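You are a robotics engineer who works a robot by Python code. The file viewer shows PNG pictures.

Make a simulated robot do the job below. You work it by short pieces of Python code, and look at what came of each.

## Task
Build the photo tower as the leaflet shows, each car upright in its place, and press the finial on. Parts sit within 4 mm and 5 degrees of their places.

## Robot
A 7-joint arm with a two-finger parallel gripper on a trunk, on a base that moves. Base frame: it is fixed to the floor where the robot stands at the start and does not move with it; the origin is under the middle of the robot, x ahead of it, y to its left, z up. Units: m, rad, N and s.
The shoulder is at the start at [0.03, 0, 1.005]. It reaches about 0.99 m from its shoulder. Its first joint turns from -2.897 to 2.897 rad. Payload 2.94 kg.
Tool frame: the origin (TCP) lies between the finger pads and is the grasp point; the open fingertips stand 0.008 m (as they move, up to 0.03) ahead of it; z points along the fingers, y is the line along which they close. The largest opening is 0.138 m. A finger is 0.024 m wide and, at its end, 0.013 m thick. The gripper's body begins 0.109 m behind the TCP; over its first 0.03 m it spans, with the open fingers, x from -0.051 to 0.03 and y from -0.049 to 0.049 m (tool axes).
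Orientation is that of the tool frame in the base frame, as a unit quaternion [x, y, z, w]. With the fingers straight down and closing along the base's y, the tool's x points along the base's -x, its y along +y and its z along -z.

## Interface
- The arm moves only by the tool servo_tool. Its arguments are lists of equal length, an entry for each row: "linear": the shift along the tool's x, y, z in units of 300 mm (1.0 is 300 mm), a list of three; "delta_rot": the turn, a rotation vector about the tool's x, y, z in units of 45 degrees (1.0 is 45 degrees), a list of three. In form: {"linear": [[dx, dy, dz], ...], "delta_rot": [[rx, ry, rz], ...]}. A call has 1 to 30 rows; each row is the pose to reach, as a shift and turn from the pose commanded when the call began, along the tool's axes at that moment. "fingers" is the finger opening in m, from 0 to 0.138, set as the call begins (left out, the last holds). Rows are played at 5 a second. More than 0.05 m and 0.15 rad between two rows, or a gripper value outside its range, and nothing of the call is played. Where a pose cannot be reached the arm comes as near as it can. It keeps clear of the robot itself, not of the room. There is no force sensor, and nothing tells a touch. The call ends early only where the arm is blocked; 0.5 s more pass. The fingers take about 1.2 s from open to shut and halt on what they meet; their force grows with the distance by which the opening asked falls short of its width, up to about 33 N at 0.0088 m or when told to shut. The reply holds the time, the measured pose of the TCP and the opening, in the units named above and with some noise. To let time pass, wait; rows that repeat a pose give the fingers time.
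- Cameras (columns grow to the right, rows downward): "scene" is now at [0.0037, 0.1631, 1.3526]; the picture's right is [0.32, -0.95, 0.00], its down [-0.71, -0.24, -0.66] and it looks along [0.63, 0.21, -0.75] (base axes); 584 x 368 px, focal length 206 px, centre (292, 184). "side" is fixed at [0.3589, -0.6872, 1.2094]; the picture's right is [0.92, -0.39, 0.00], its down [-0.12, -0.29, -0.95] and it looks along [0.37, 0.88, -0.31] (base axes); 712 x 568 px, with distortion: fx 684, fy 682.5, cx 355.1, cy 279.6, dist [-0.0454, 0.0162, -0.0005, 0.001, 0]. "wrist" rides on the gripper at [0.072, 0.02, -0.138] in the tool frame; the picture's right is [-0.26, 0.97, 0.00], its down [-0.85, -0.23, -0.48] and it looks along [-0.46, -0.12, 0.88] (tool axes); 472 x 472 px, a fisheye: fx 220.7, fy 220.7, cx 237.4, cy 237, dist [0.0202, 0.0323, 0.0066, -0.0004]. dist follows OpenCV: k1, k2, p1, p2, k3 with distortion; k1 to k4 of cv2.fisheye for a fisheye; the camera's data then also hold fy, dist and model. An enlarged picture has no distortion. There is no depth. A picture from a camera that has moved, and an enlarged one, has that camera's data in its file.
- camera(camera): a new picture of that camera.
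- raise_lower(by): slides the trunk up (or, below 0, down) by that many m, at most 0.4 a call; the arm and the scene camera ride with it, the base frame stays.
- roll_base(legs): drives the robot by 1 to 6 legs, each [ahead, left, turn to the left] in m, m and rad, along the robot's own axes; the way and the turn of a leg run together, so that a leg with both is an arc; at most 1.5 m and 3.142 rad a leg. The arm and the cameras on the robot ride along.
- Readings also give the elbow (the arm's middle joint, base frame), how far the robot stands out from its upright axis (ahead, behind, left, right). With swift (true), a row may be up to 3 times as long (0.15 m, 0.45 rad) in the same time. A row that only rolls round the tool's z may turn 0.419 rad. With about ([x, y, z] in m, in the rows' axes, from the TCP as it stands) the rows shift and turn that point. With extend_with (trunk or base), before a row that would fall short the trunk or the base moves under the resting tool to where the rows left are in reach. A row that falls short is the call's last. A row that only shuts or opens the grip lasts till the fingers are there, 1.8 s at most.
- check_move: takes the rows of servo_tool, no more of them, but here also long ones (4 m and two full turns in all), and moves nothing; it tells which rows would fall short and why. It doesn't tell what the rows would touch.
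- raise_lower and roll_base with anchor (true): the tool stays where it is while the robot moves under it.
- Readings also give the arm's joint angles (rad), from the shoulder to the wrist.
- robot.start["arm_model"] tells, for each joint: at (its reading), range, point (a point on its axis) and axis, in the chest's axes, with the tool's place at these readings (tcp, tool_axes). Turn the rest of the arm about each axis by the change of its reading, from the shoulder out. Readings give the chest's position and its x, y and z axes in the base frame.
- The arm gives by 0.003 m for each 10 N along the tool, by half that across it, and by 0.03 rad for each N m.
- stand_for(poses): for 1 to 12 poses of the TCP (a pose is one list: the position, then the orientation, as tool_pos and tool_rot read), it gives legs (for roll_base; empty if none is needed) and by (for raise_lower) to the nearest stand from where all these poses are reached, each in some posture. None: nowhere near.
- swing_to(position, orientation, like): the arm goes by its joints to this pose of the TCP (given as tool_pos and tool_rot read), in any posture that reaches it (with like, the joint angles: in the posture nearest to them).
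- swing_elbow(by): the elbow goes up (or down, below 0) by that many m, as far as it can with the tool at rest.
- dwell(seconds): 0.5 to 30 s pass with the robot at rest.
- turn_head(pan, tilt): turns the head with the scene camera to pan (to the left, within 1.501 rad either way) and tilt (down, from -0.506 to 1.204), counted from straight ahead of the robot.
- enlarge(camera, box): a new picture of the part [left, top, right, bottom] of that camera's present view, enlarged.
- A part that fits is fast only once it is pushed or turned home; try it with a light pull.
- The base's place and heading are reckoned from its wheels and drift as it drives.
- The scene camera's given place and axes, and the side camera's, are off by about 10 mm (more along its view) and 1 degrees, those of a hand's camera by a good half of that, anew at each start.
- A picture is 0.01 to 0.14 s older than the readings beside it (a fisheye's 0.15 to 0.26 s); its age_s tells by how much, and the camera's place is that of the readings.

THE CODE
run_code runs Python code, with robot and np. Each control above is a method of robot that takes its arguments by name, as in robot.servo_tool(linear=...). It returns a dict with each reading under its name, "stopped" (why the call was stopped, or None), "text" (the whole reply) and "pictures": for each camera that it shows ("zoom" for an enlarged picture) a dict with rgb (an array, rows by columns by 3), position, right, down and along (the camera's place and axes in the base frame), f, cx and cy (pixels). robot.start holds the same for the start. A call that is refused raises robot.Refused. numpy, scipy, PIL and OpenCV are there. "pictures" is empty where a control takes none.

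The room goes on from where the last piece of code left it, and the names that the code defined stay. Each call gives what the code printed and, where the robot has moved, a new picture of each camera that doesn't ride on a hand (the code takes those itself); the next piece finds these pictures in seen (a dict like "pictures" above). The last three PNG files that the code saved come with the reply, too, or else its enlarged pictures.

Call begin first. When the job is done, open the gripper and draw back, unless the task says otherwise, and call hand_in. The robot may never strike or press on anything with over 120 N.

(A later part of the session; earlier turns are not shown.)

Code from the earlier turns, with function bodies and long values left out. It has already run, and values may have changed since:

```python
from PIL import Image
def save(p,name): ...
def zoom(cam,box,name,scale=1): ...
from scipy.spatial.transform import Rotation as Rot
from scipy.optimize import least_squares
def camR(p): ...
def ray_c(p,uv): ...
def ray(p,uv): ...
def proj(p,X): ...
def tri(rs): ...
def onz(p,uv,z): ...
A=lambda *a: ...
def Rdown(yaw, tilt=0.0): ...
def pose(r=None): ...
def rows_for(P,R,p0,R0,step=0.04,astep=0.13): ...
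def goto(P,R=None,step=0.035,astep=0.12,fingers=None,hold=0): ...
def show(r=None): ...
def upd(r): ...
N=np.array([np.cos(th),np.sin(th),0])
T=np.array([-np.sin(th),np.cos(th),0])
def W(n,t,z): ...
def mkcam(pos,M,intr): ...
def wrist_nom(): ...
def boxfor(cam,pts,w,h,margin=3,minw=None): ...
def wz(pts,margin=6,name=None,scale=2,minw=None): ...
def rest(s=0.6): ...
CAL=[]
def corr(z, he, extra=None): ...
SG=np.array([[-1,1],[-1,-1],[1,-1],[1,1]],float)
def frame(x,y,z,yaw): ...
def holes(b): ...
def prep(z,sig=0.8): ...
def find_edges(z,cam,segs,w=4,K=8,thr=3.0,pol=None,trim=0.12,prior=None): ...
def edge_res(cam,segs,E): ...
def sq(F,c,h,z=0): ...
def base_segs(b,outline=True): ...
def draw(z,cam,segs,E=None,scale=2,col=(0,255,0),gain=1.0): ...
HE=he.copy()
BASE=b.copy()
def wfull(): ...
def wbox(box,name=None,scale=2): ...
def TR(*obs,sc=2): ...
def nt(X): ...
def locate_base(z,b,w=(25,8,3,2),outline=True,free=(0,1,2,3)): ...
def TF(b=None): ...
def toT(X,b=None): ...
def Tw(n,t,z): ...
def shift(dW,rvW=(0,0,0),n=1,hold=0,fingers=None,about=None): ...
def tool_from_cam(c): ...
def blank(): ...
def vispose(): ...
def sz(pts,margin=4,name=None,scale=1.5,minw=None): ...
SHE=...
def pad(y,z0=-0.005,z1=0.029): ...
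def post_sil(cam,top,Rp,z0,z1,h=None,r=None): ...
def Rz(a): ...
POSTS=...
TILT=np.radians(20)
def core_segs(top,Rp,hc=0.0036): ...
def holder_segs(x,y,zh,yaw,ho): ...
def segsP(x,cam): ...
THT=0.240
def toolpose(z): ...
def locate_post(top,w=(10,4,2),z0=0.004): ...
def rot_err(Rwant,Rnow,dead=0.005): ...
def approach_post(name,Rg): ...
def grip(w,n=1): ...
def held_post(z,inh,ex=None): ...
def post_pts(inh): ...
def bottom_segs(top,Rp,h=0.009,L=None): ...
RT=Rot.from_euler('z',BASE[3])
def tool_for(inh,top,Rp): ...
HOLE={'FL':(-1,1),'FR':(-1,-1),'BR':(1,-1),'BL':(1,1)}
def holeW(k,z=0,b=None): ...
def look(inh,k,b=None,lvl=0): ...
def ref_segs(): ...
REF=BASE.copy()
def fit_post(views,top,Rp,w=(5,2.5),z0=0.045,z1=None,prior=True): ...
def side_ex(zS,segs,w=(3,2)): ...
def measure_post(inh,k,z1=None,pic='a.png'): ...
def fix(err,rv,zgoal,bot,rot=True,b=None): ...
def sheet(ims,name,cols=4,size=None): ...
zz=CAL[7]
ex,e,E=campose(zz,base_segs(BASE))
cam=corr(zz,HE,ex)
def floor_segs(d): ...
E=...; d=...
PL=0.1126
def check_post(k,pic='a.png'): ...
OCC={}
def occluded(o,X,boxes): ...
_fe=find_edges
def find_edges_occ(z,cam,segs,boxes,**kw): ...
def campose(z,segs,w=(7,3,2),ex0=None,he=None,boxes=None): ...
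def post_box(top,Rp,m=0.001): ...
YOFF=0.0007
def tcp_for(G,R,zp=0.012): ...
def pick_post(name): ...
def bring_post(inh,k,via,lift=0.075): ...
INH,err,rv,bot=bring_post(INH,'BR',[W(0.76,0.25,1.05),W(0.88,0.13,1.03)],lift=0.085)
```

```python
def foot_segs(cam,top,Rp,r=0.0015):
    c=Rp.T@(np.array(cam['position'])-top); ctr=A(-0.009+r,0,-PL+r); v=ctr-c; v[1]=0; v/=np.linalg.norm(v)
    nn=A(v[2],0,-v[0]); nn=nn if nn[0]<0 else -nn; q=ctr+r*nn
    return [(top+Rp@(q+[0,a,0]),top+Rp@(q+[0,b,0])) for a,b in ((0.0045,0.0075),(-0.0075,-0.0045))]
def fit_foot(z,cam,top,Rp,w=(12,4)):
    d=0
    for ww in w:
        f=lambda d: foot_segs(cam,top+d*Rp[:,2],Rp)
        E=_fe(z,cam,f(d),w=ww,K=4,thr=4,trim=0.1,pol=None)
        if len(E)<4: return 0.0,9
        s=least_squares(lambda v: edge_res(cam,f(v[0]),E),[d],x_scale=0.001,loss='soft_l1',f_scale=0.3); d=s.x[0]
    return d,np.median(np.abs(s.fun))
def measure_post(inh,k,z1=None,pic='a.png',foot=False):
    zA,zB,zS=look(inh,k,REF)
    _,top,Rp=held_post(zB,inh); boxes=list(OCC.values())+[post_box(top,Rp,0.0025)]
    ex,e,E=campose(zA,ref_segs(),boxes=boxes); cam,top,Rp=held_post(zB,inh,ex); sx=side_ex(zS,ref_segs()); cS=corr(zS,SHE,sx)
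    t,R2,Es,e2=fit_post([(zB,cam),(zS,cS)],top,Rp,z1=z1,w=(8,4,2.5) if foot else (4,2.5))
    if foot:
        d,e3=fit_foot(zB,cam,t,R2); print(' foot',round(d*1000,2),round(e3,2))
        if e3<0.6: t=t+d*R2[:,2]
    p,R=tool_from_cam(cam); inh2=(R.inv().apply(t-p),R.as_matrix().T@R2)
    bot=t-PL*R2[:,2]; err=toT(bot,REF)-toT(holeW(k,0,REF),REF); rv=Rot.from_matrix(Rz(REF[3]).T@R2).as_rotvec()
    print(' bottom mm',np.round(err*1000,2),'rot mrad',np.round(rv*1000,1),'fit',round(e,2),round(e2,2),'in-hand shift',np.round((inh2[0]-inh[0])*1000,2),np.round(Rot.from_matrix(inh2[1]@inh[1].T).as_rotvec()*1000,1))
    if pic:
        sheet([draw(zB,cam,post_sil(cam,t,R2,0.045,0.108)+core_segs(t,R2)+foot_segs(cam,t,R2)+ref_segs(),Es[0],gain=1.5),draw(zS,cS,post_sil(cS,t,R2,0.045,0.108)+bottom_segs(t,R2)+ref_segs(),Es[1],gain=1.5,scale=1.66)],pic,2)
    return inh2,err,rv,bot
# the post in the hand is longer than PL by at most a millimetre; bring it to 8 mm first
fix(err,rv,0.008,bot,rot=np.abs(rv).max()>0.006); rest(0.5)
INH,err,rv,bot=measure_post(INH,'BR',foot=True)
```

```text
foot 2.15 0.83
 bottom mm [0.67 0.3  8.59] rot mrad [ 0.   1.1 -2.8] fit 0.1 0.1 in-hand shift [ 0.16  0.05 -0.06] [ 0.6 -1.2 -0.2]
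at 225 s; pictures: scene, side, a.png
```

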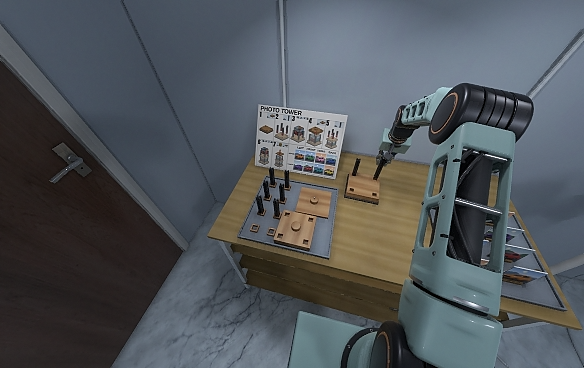

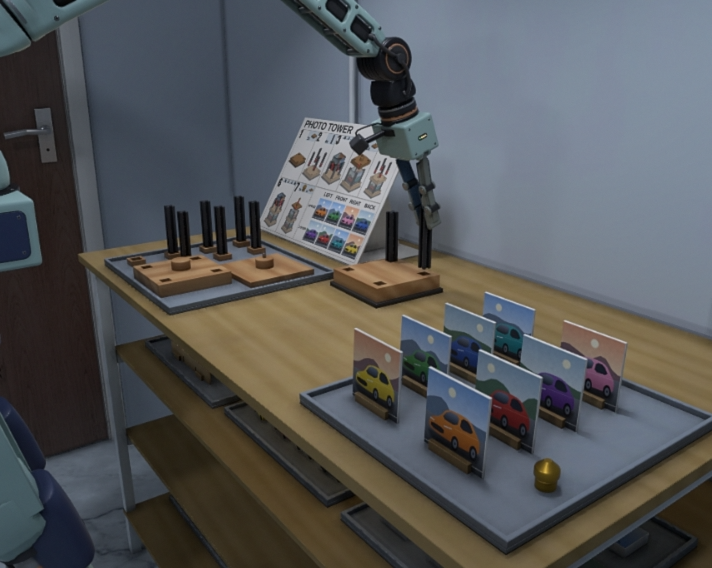

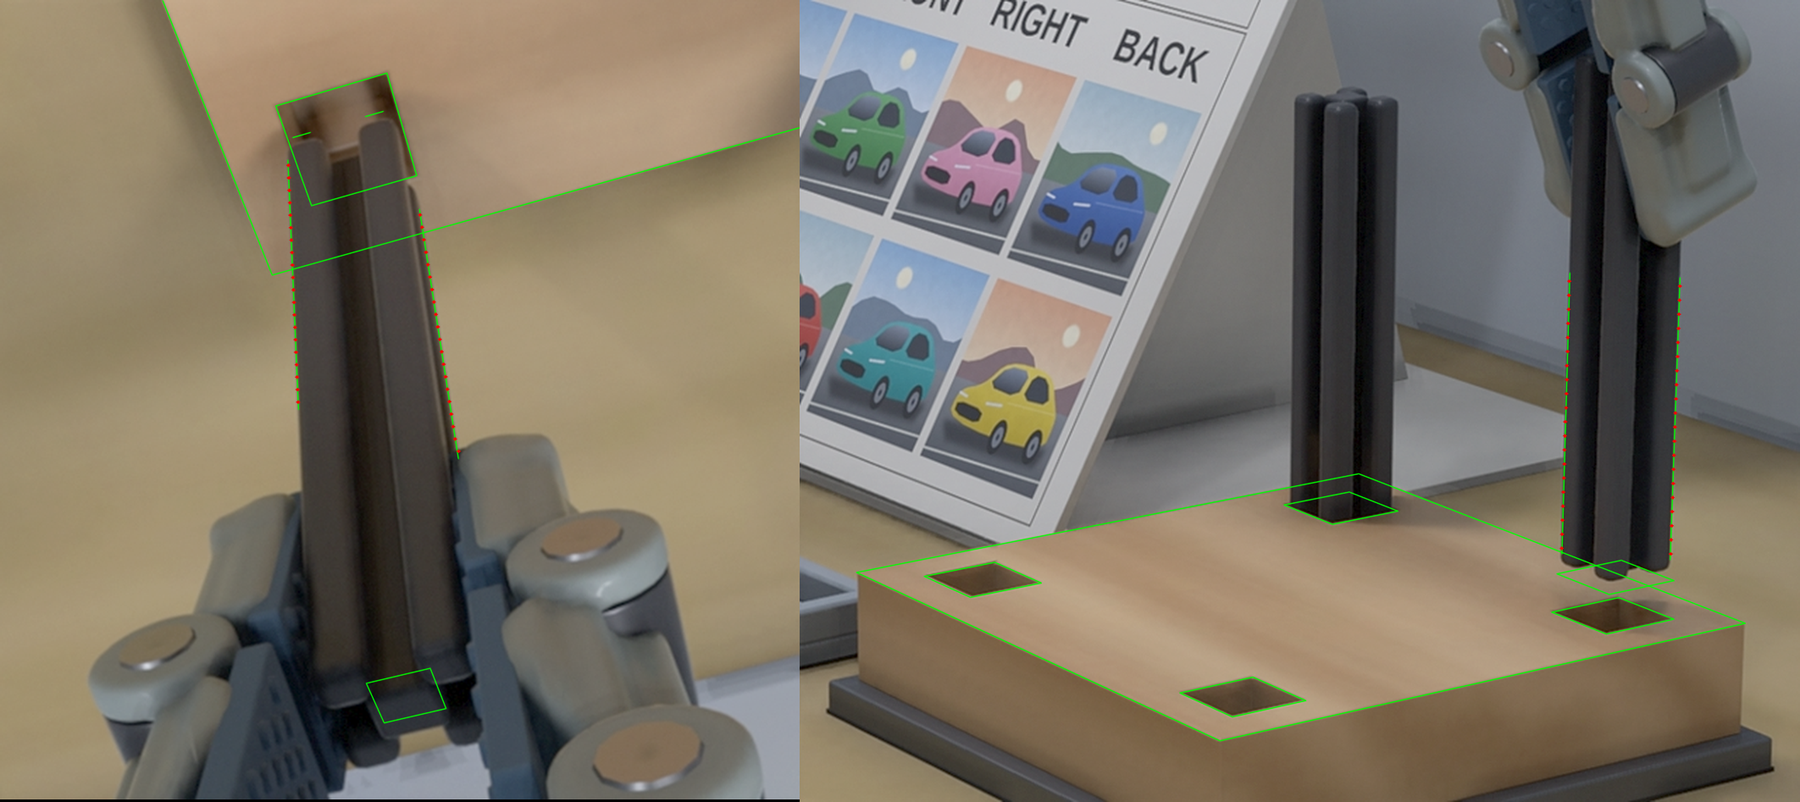

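```python
def foot_segs(cam,top,Rp):
    c=Rp.T@(np.array(cam['position'])-top); v=-c[:2]/np.linalg.norm(c[:2]); u=A(-v[1],v[0],0); q=A(-0.0071,-0.0073,-PL)
    return [(top+Rp@(q-0.0014*u),top+Rp@(q+0.0014*u))]
def fit_foot(z,cam,top,Rp,w=(12,4)):
    d=0
    for ww in w:
        f=lambda d: foot_segs(cam,top+d*Rp[:,2],Rp)
        E=_fe(z,cam,f(d),w=ww,K=3,thr=4,trim=0.25)
        if len(E)<2: return 0.0,9
        s=least_squares(lambda v: edge_res(cam,f(v[0]),E),[d],x_scale=0.001,loss='soft_l1',f_scale=0.3); d=s.x[0]
    return d,np.median(np.abs(s.fun))
def measure_post(inh,k,z1=None,pic='a.png',foot=False):
    zA,zB,zS=look(inh,k,REF)
    _,top,Rp=held_post(zB,inh); boxes=list(OCC.values())+[post_box(top,Rp,0.0025)]
    ex,e,E=campose(zA,ref_segs(),boxes=boxes); cam,top,Rp=held_post(zB,inh,ex); sx=side_ex(zS,ref_segs()); cS=corr(zS,SHE,sx)
    t,R2,Es,e2=fit_post([(zB,cam),(zS,cS)],top,Rp,z1=z1,w=(8,4,2.5) if foot else (4,2.5))
    if foot:
        d,e3=fit_foot(zS,cS,t,R2); print(' foot',round(d*1000,2),round(e3,2))
        if e3<0.6: t=t+d*R2[:,2]
    p,R=tool_from_cam(cam); inh2=(R.inv().apply(t-p),R.as_matrix().T@R2)
    bot=t-PL*R2[:,2]; err=toT(bot,REF)-toT(holeW(k,0,REF),REF); rv=Rot.from_matrix(Rz(REF[3]).T@R2).as_rotvec()
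    print(' bottom mm',np.round(err*1000,2),'rot mrad',np.round(rv*1000,1),'fit',round(e,2),round(e2,2),'in-hand shift',np.round((inh2[0]-inh[0])*1000,2),np.round(Rot.from_matrix(inh2[1]@inh[1].T).as_rotvec()*1000,1))
    assert e<0.4 and e2<0.5, 'poor fit'
    if pic:
        sheet([draw(zB,cam,post_sil(cam,t,R2,0.045,0.108)+core_segs(t,R2)+ref_segs(),Es[0],gain=1.5),draw(zS,cS,post_sil(cS,t,R2,0.045,0.108)+foot_segs(cS,t,R2)+ref_segs(),Es[1],gain=1.5,scale=1.66)],pic,2)
    return inh2,err,rv,bot
DEPTH=0.016
def insert_post(inh,k,err,rv,bot):
    for attempt in range(4):
        for i in range(8):
            tol=0.0003 if i<4 else 0.00045
            if np.abs(err[:2]).max()<tol and 0.0003<err[2]<0.0032: break
            e=err.copy(); zg=0.0016 if i%2==0 else 0.0026
            fix(e,rv,zg,bot,rot=np.abs(rv).max()>0.008); rest(0.5)
            inh,err,rv,bot=measure_post(inh,k,pic=None)
        z0=err[2]; dz=z0+0.003
        shift(A(0,0,-dz),n=4); rest(0.5); inh,err,rv,bot=measure_post(inh,k,z1=0.1,pic=None)
        if err[2]<-0.0015: break
        print('not in; lifting'); shift(A(0,0,0.005),n=2); rest(0.5); inh,err,rv,bot=measure_post(inh,k,pic=None)
    else: raise RuntimeError('no entry')
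    for i in range(6):
        left=err[2]+DEPTH
        if left<0.0009: break
        dz=min(0.005,left+0.0005); z0=err[2]
        tp=err[:2]+PL*A(rv[1],-rv[0])        # where the hand end of the post is
        lat=-tp*(np.abs(tp)>0.0006)*0.7
        shift(Rot.from_euler('z',REF[3]).apply([lat[0],lat[1],-dz]),n=4); rest(0.5); inh,err,rv,bot=measure_post(inh,k,z1=0.085,pic='a.png')
        if z0-err[2]<dz-0.0025: raise RuntimeError('stuck')
    return inh,err,rv,bot
def release_post(k,tag):
    grip(0.04); rest(0.5); shift(A(0,0,0.05),n=4); rest(0.5)
    OCC[k+tag]=post_box(holeW(k,PL-DEPTH,REF),Rz(REF[3]))
    return check_post(k,'c.png')
INH,err,rv,bot=measure_post(INH,'BR',foot=True,pic='b.png')
INH,err,rv,bot=insert_post(INH,'BR',err,rv,bot)
```

```text
foot 2.17 0.11
 bottom mm [ 0.67  0.3  10.75] rot mrad [ 0.2  1.  -2.9] fit 0.11 0.11 in-hand shift [-0.73 -0.02 -2.04] [-0.1  0.   0. ]
 bottom mm [-0.22  0.04  2.42] rot mrad [-0.5  1.5 -2.8] fit 0.11 0.12 in-hand shift [-0.05 -0.03  0.02] [-0.1  0.4  0. ]
 bottom mm [-0.15  0.25 -5.01] rot mrad [-0.4  0.6 -2.6] fit 0.12 0.13 in-hand shift [ 0.07  0.04 -0.02] [ 0.7 -0.7 -0.3]
 bottom mm [-0.17  0.09 -8.17] rot mrad [-0.1 -1.3 -2.5] fit 0.12 0.09 in-hand shift [-0.12 -0.03  0.04] [-0.1  1.   0. ]
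 bottom mm [ -0.19  -0.34 -13.3 ] rot mrad [-1.4  1.3 -2.8] fit 0.12 0.12 in-hand shift [ 0.1   0.05 -0.04] [ 0.6 -0.4 -0.2]
 bottom mm [  0.    -0.35 -15.49] rot mrad [-1.6 -0.4 -2.8] fit 0.13 0.14 in-hand shift [ 0.01  0.01 -0.  ] [ 0.2 -0.2 -0.1]
at 233 s; pictures: scene, side, b.png, a.png
```

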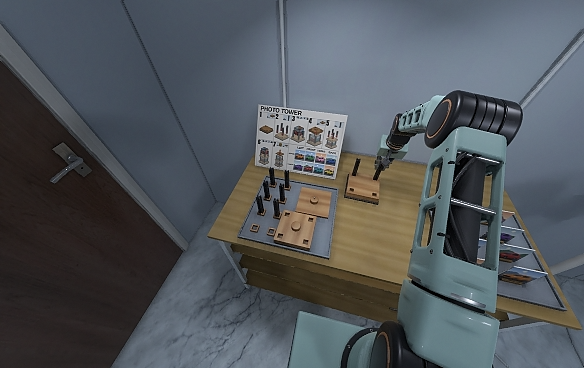

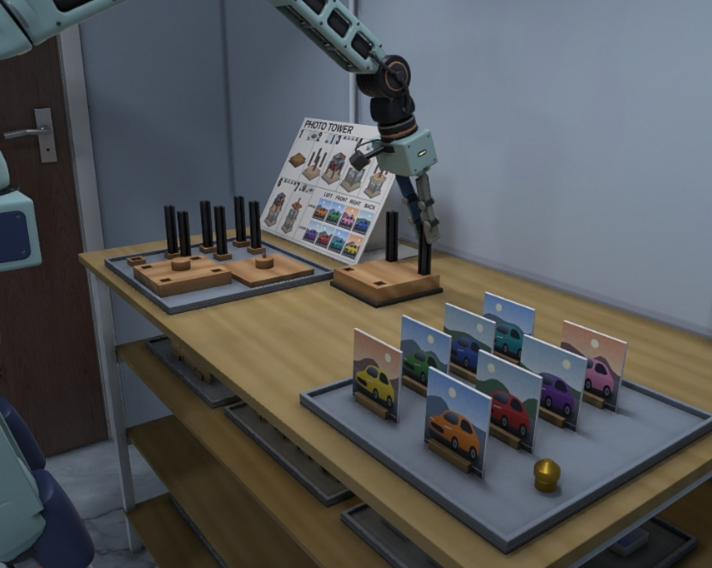

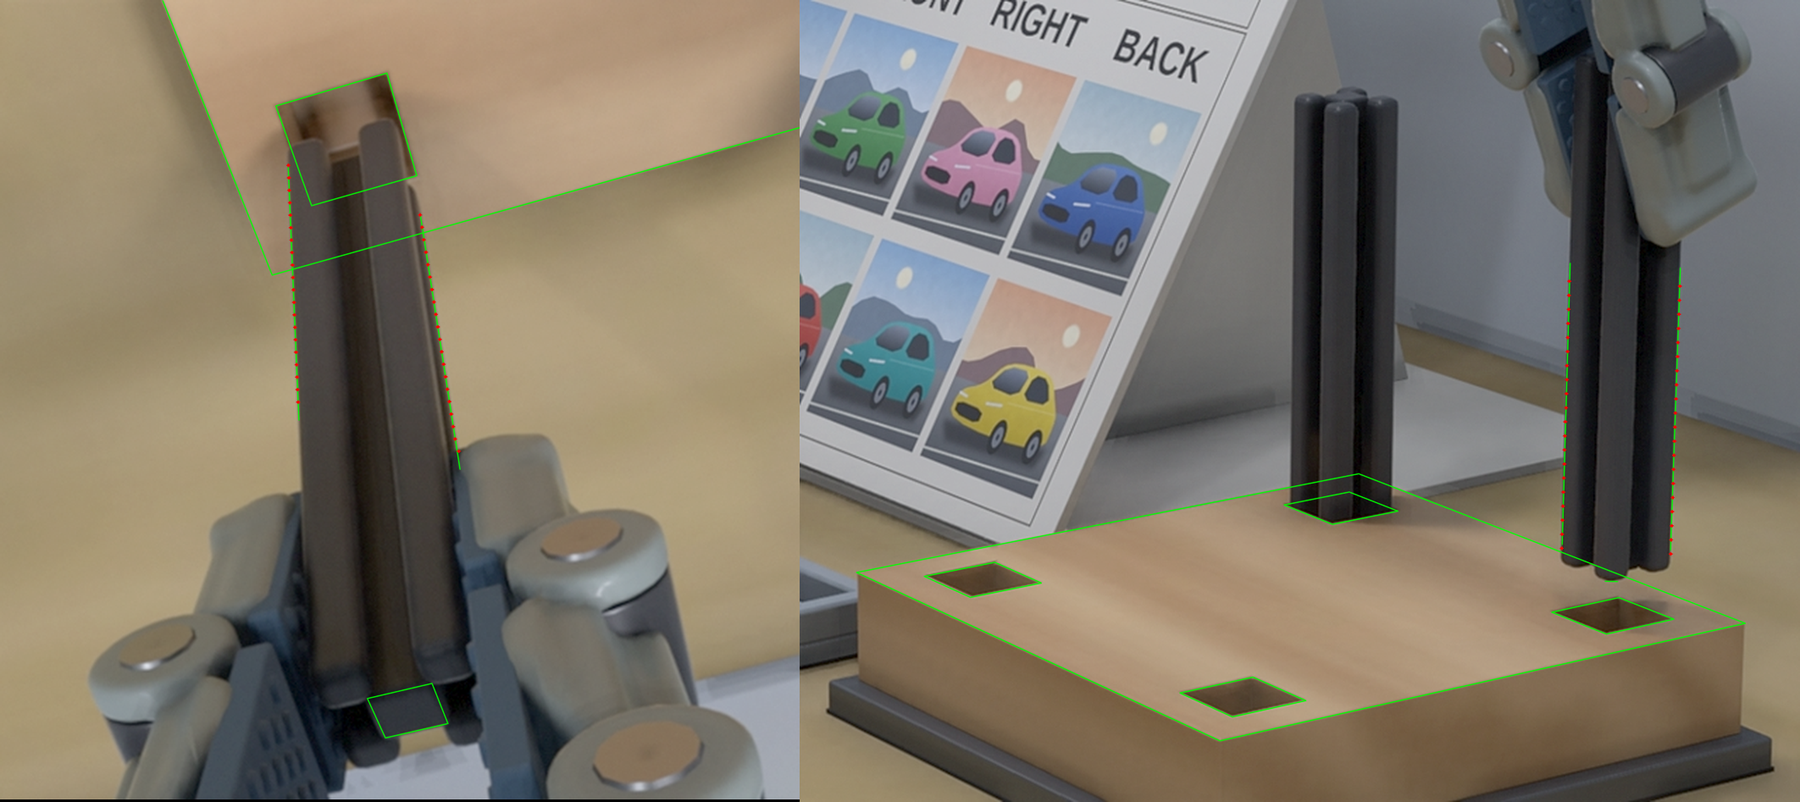

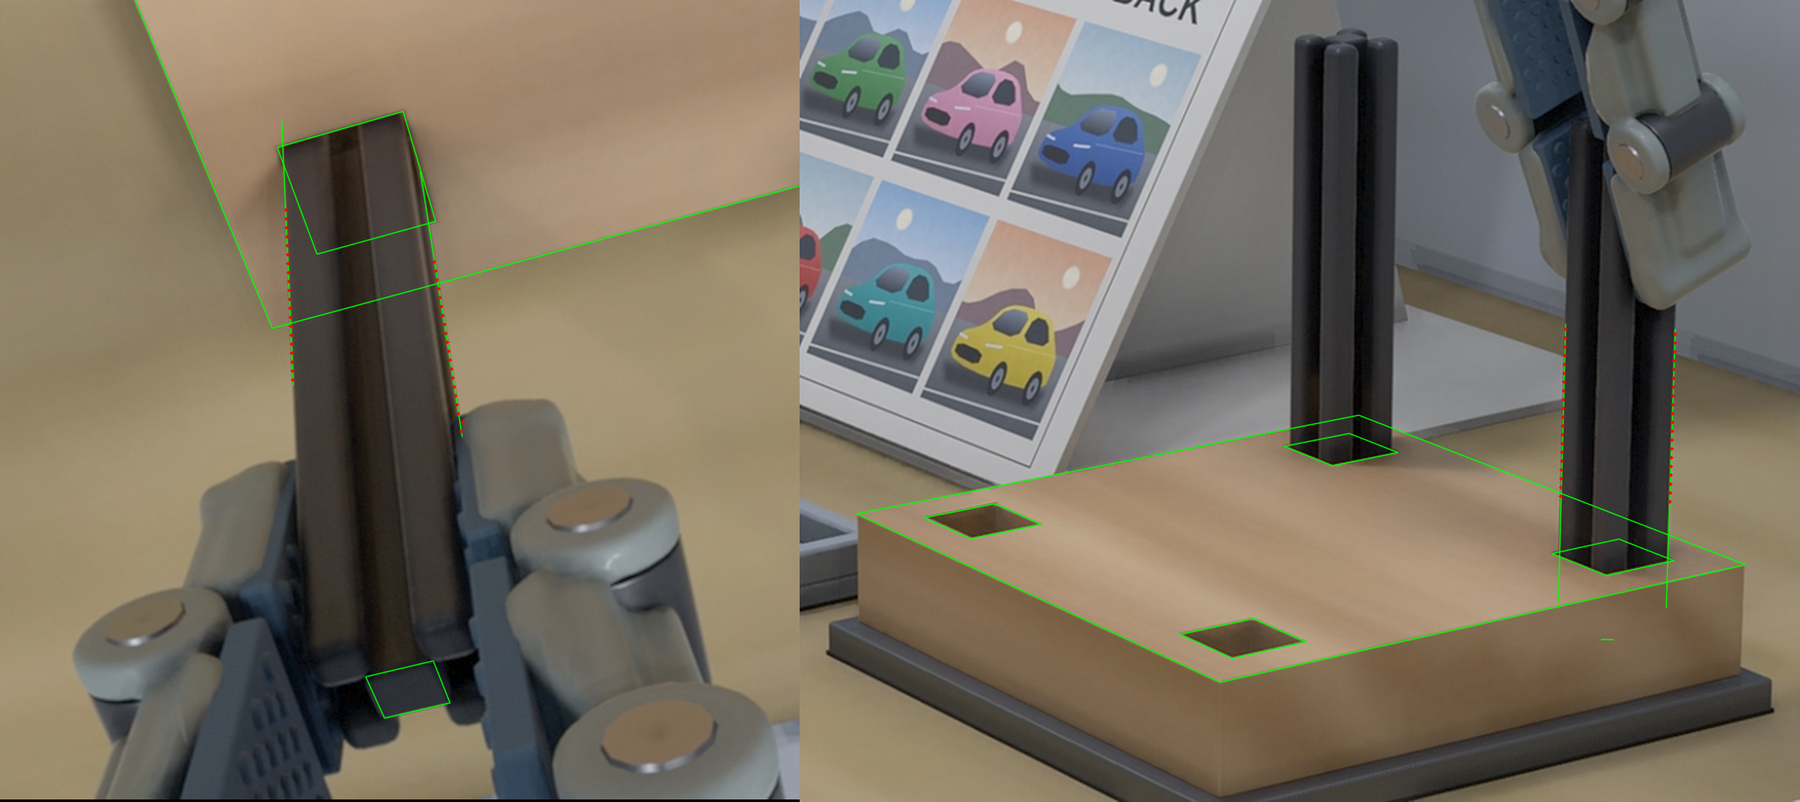

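```python
def clear_bg(cam,E,boxes):
    o=np.array(cam['position']); out=[]
    for i,q in E:
        _,d=ray(cam,q)
        if not occluded(o,o+3*d,boxes): out.append((i,q))
    return out
def fit_post(views,top,Rp,w=(5,2.5),z0=0.045,z1=None,prior=True):
    z1=PL-0.004 if z1 is None else z1
    x=np.zeros(4); bot=top-PL*Rp[:,2]
    boxes=[(c,Rm,h+0.0008) for k,(c,Rm,h) in OCC.items() if k[:2] in HOLE and np.linalg.norm(c-(top+bot)/2)>0.07]
    def get(x):
        R2=Rot.from_rotvec(Rp@[x[2],x[3],0]).as_matrix()@Rp; b=bot+Rp@[x[0],x[1],0]; return b+PL*R2[:,2],R2
    for ww in w:
        t,R2=get(x); Es=[clear_bg(c,_fe(z,c,post_sil(c,t,R2,z0,z1),w=ww,K=20,thr=4,trim=0.03),boxes) for z,c in views]
        def res(v):
            t,R2=get(v); return np.concatenate([edge_res(c,post_sil(c,t,R2,z0,z1),E)/0.4 for (z,c),E in zip(views,Es)]+[v/np.array([0.003,0.003,0.02,0.02])])
        s=least_squares(res,x,x_scale=0.001,loss='soft_l1'); x=s.x
    t,R2=get(x); return t,R2,Es,np.median(np.abs(s.fun))*0.4
def bring_post(inh,k,via,lift=0.085):
    p,R=pose(); goto(p+[0,0,lift])
    Pw,Rw=tool_for(inh,holeW(k,PL+0.015,REF),Rz(REF[3]))
    for v in via: goto(v,Rw)
    goto(Pw+[0,0,0.03],Rw); goto(Pw,Rw,step=0.015); rest(0.5); show()
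    return measure_post(inh,k,foot=True)
release_post('BR','0')
shift(A(0,0,0.04),n=2); goto(W(0.76,0.27,1.04),Rdown(THT,TILT))
INH=pick_post('R1')
INH,err,rv,bot=bring_post(INH,'FL',[W(0.78,0.25,1.05)])
```

```text
standing BR top mm [ 0.01 -0.05 -0.  ] rot [-2.  -0.1 -0. ] 0.13
seen [0.709  0.5235 0.92  ] 0.20895868003634988 to go [  3.8  -2.9 -51. ]
err [-0.49  3.    1.14] [-1.8 -2.6  5.8] 0.17
err [ 0.54 -0.91 -0.85] [-0.5 -2.6  5.2] 0.26
err [-1.59  0.45  0.93] [ 0.6 -4.1  5. ] 0.23
err [ 1.09 -0.89 -0.28] [-1.6 -3.3  3.6] 0.2
width 0.018
t 260.7 pos [0.8154 0.441  0.9587] q [-0.093, 0.981, 0.019, 0.171] w 0.018 J [-0.037, 0.726, 0.042, 1.677, -0.169, 0.4, 0.278] base [0.2011, 0.2458, 0.255] chest z 1.2029
 foot -0.25 0.17
 bottom mm [-3.63 -0.47 15.23] rot mrad [ 4.4  5.9 -2.4] fit 0.15 0.22 in-hand shift [ 1.56  1.   -0.29] [-1.8  2.6  0.7]
at 261 s; pictures: scene, side, c.png, b.png, a.png
```

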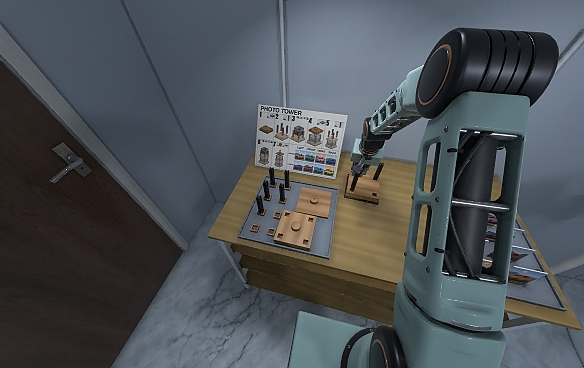

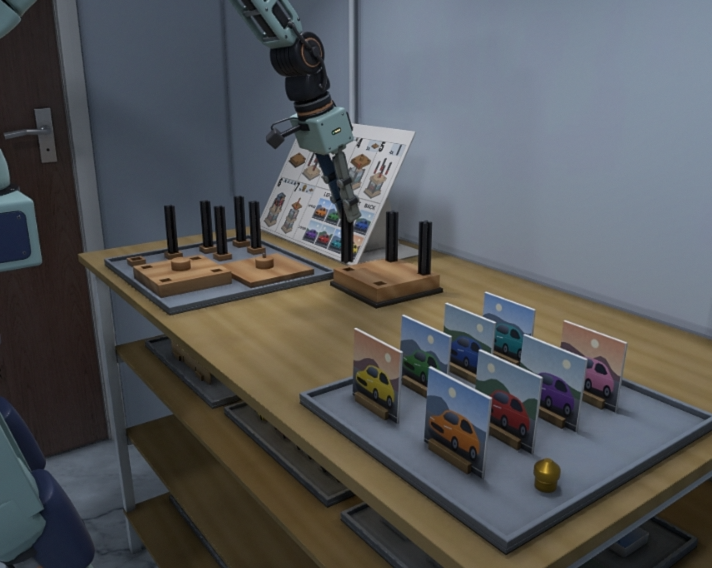

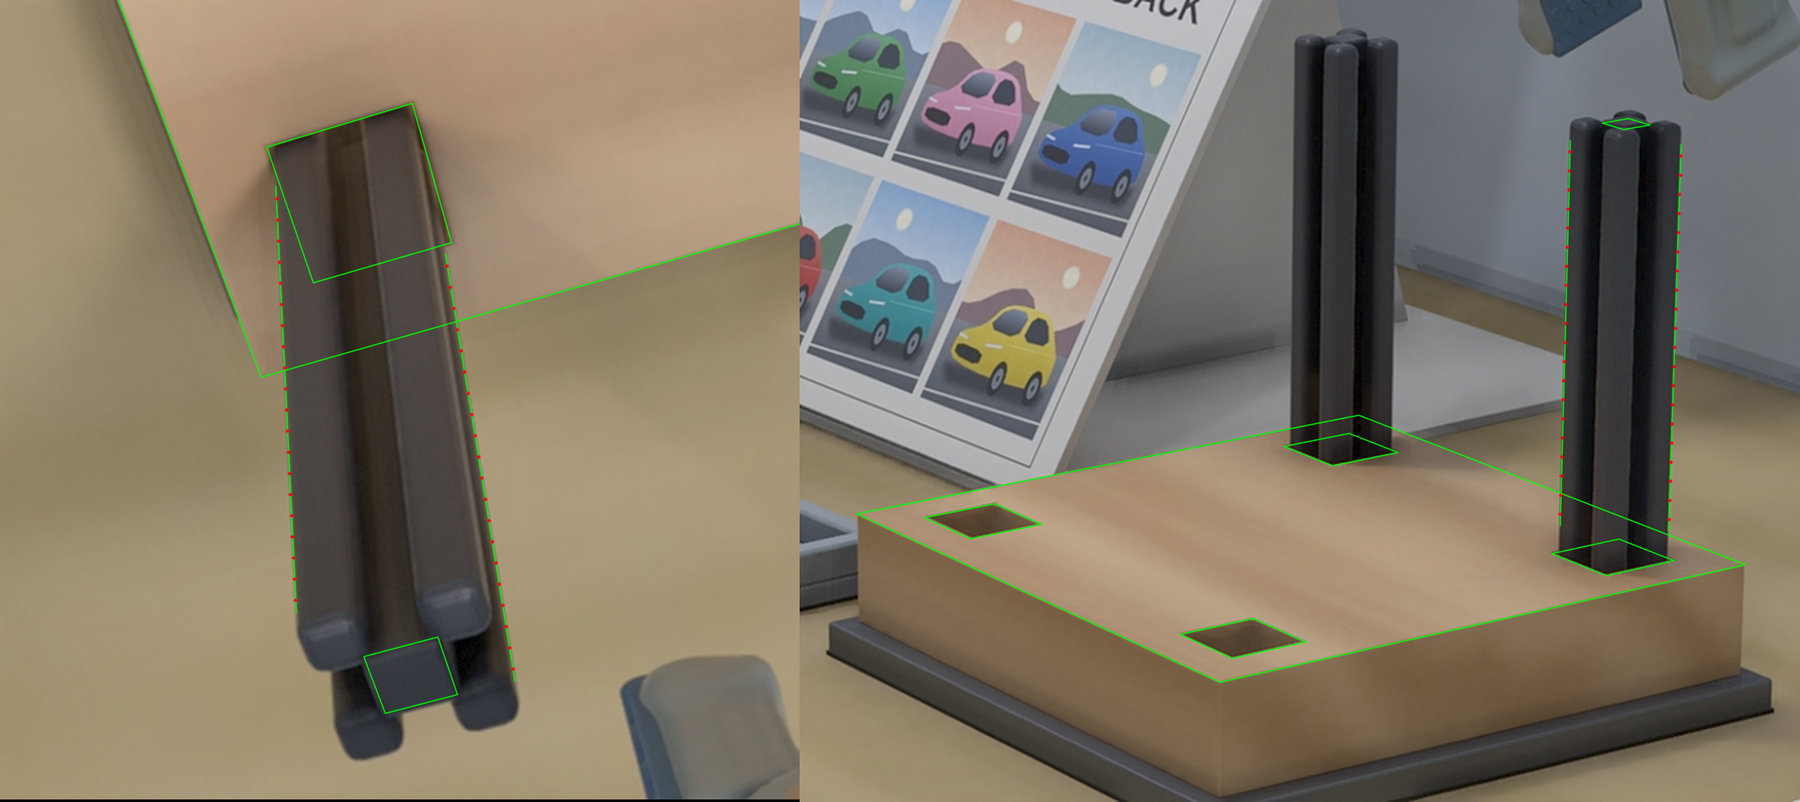

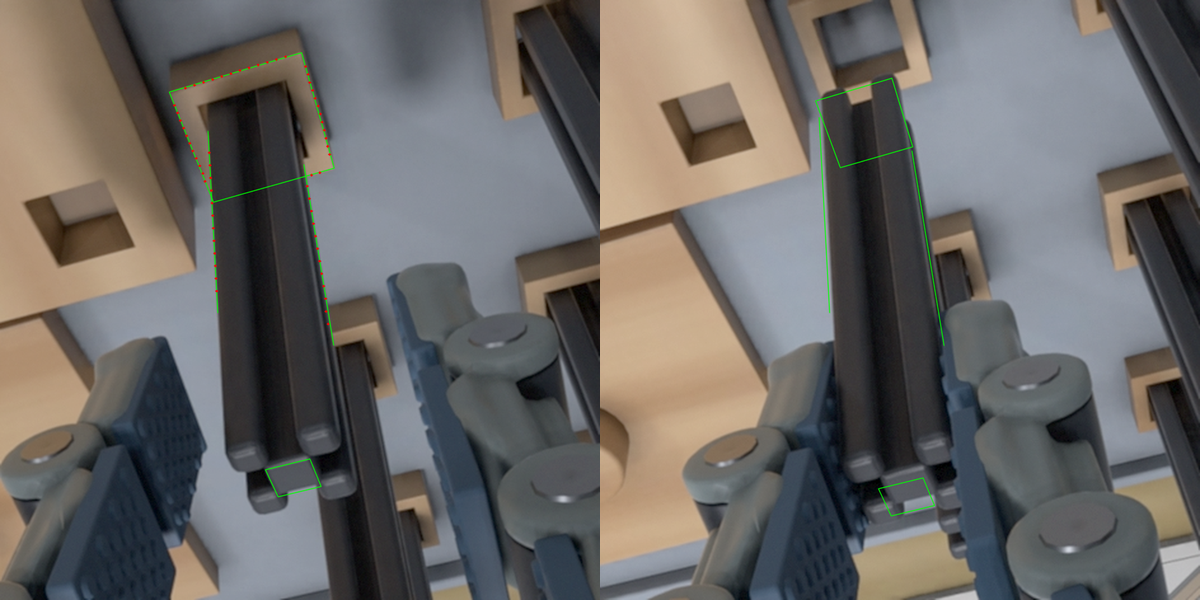

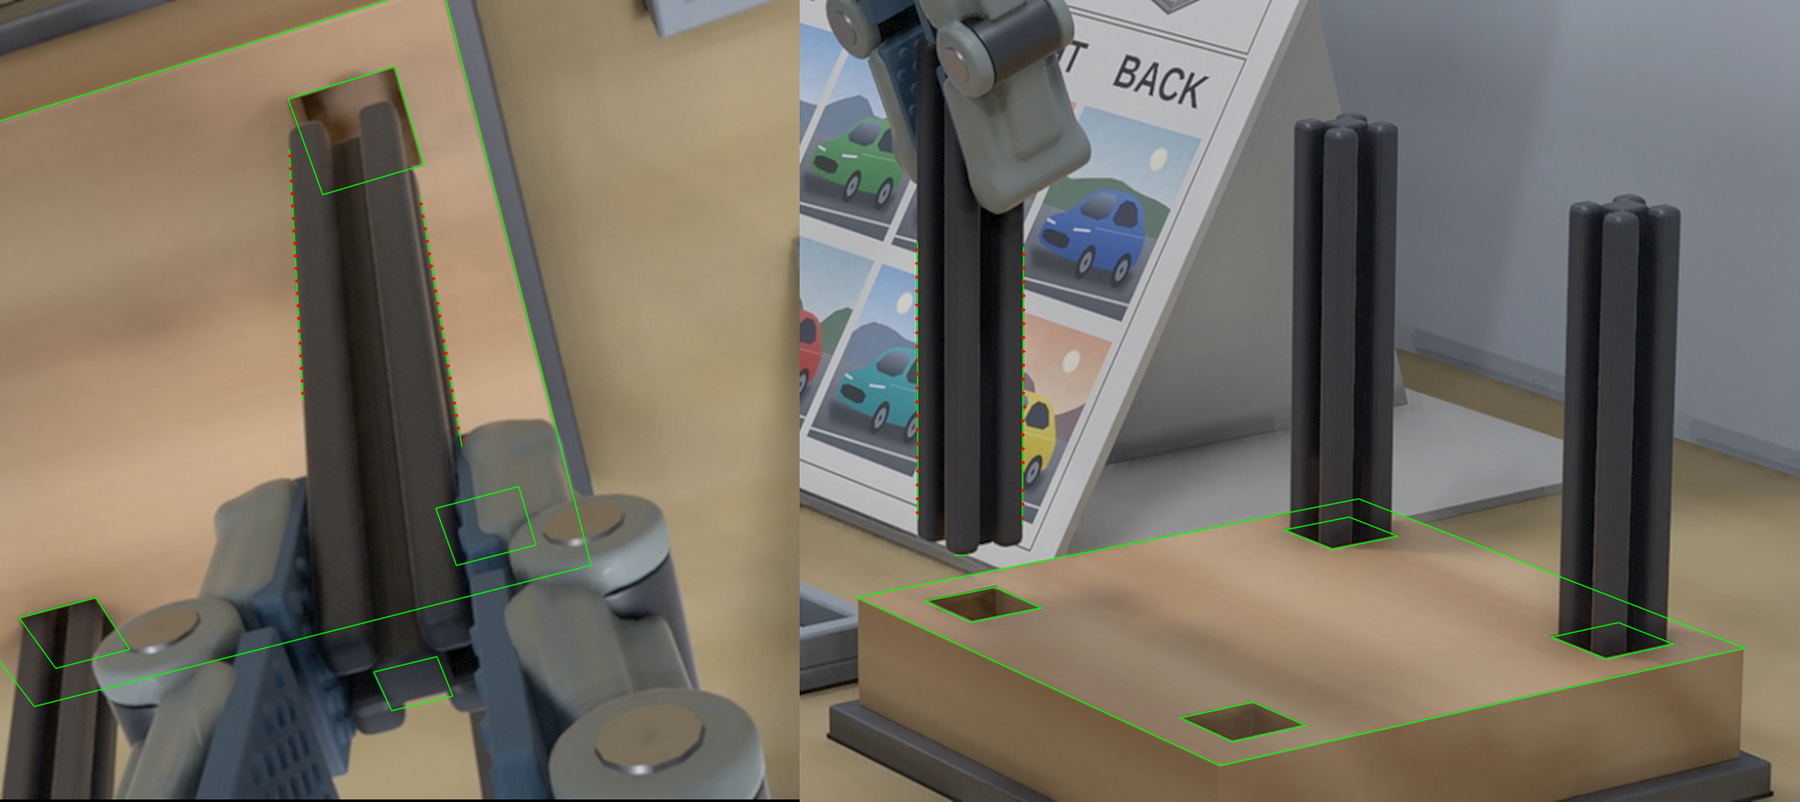

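```python
def approach_post(name,Rg):
    top=POSTS[name]
    t,z,im,e=locate_post(top); p,R=toolpose(z); want=tcp_for(t-[0,0,0.017],Rg)
    print('seen',nt(t),e,'to go',nt(want-p)*1000)
    d=want-p
    shift(A(d[0],d[1],0),rot_err(Rg,R)); shift(A(0,0,d[2]),n=5); rest(0.5)
    for i in range(6):
        t,z,im,e=locate_post(t,w=(8,3,2),z0=0.035); p,R=toolpose(z); d=tcp_for(t-[0,0,0.017],Rg)-p
        print('err',np.round([d@N*1000,d@T*1000,d[2]*1000],2),np.round((Rg*R.inv()).as_rotvec()*1000,1),round(e,2))
        if (abs(d@T)<0.0006 and abs(d@N)<0.0012 and abs(d[2])<0.002) or i==5: break
        shift(0.7*d); rest(0.5)
    return t,z,im
fix(err,rv,0.006,bot,rot=np.abs(rv).max()>0.0055); rest(0.5); INH,err,rv,bot=measure_post(INH,'FL',pic=None)
INH,err,rv,bot=insert_post(INH,'FL',err,rv,bot)
release_post('FL','0');
```

```text
bottom mm [-1.14 -0.64  8.27] rot mrad [-0.1  0.4 -2.8] fit 0.13 0.23 in-hand shift [ 0.33  0.12 -0.12] [ 0.3 -2.3 -0.1]
 bottom mm [ 0.72 -0.13  2.15] rot mrad [-0.2  0.4 -2.8] fit 0.11 0.3 in-hand shift [ 0.   -0.06 -0.  ] [-0.1  0.9  0. ]
 bottom mm [ 0.72 -0.16  2.18] rot mrad [-0.4  0.6 -2.8] fit 0.1 0.29 in-hand shift [-0.05  0.03  0.02] [ 0.4  0.5 -0.1]
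 bottom mm [-0.51  0.48  2.02] rot mrad [-0.9  1.  -2.8] fit 0.12 0.27 in-hand shift [ 0.03  0.05 -0.01] [ 0.5  0.2 -0.2]
 bottom mm [0.39 0.84 2.73] rot mrad [-1.7  1.9 -3.3] fit 0.12 0.28 in-hand shift [ 0.1  -0.04 -0.04] [-0.5 -0.6  0.2]
 bottom mm [-0.23 -0.43  1.94] rot mrad [ 2.7 -1.2 -2. ] fit 0.1 0.25 in-hand shift [-0.34 -0.07  0.12] [-0.8  2.8  0.3]
 bottom mm [-0.35 -0.23 -3.26] rot mrad [ 0.3 -1.3 -2.6] fit 0.12 0.26 in-hand shift [ 0.25  0.08 -0.09] [ 0.6 -2.5 -0.2]
 bottom mm [-0.42 -0.4  -7.63] rot mrad [ 0.2  0.1 -2.6] fit 0.12 0.27 in-hand shift [-0.    0.02  0.  ] [ 0.2  0.8 -0.1]
 bottom mm [ -0.44  -0.06 -13.46] rot mrad [-2.1 -0.2 -2.9] fit 0.12 0.31 in-hand shift [ 0.13  0.05 -0.05] [ 0.5 -0.3 -0.2]
 bottom mm [ -0.36   0.1  -14.95] rot mrad [ 0.7 -3.3 -2. ] fit 0.12 0.27 in-hand shift [-0.16 -0.05  0.06] [-0.1  0.2  0. ]
 bottom mm [ -0.37   0.08 -15.1 ] rot mrad [ 0.3 -2.  -2.3] fit 0.11 0.29 in-hand shift [ 0.06  0.02 -0.02] [ 0.2 -0.5 -0.1]
 bottom mm [ -0.3    0.09 -15.01] rot mrad [-1.3 -4.6 -2.2] fit 0.11 0.26 in-hand shift [-0.02 -0.01  0.01] [ 0.  -0.2 -0. ]
 bottom mm [ -0.24   0.03 -15.16] rot mrad [-1.4 -3.  -2.9] fit 0.12 0.29 in-hand shift [ 0.13  0.05 -0.05] [ 0.5 -1.4 -0.2]
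 standing FL top mm [-0.27  0.27 -0.  ] rot [-1.5 -0.4 -0. ] 0.25
at 280 s; pictures: scene, side, a.png, c.png
```

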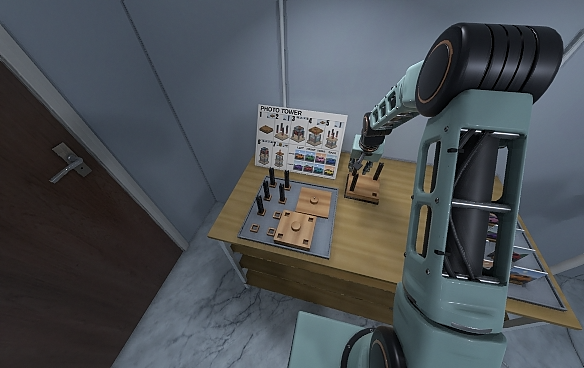

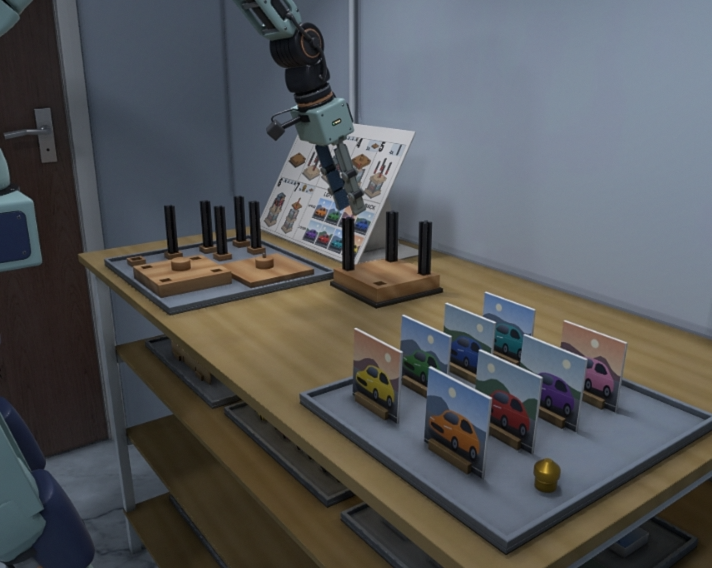

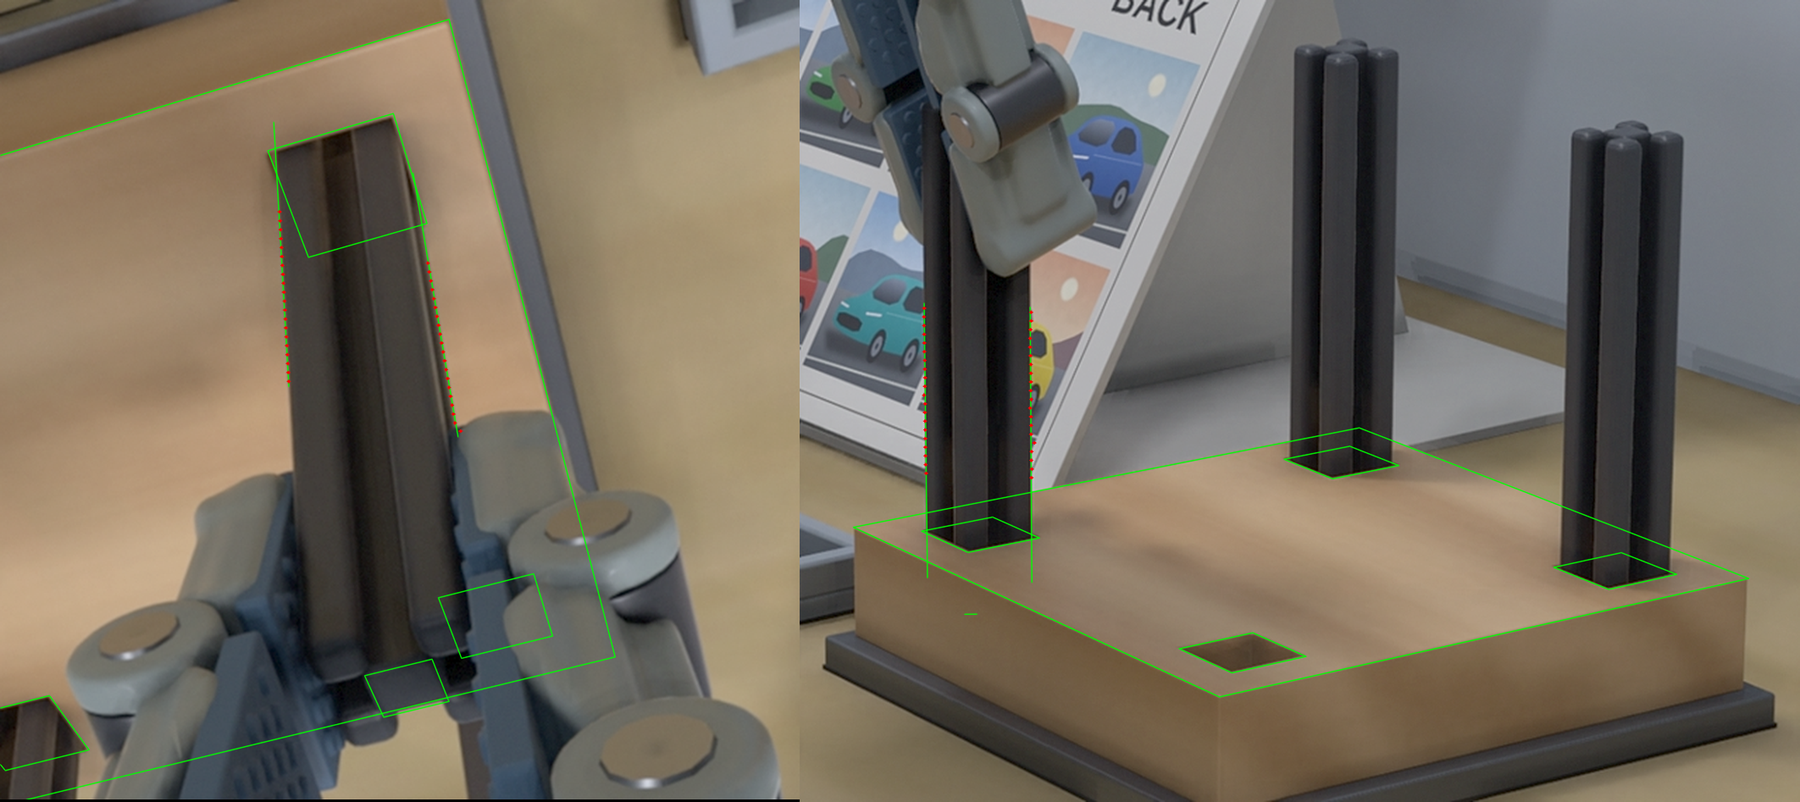

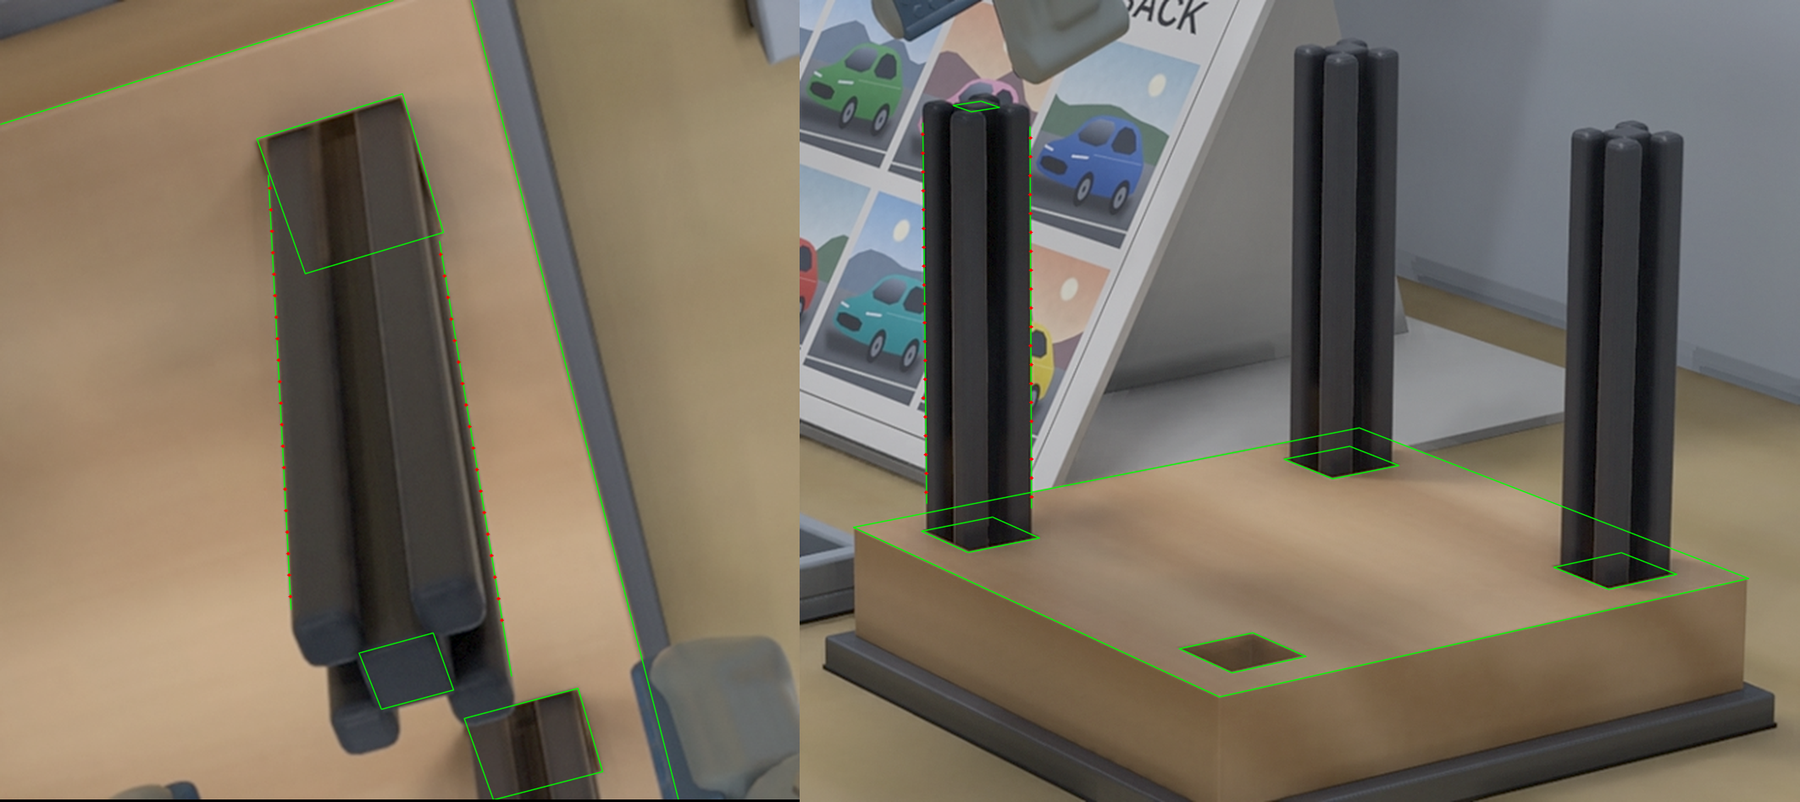

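```python
DEPTH=0.0153; PL=0.1123
shift(A(0,0,0.04),n=2); goto(W(0.76,0.30,1.04),Rdown(THT,TILT))
INH=pick_post('L1')
INH,err,rv,bot=bring_post(INH,'FR',[W(0.76,0.25,1.06),W(0.80,0.13,1.04)])
```

```text
seen [0.7092 0.594  0.92  ] 0.18678825334119153 to go [  1.6   0.2 -49.5]
err [-0.01 -0.2  -1.6 ] [-0.3  3.9 -7.5] 0.3
width 0.018
t 301.0 pos [0.8351 0.3418 0.9576] q [-0.098, 0.98, 0.018, 0.174] w 0.018 J [0.14, 0.716, 0.024, 1.702, 0.019, 0.372, -0.08] base [0.2011, 0.2458, 0.255] chest z 1.2043
 foot 0.97 0.12
 bottom mm [-4.34 -1.58 16.16] rot mrad [ 2.1  0.7 -5.3] fit 0.06 0.12 in-hand shift [ 1.12  0.48 -1.45] [ 2.3 -2.6 -0.8]
at 301 s; pictures: scene, side, b.png, a.png
```

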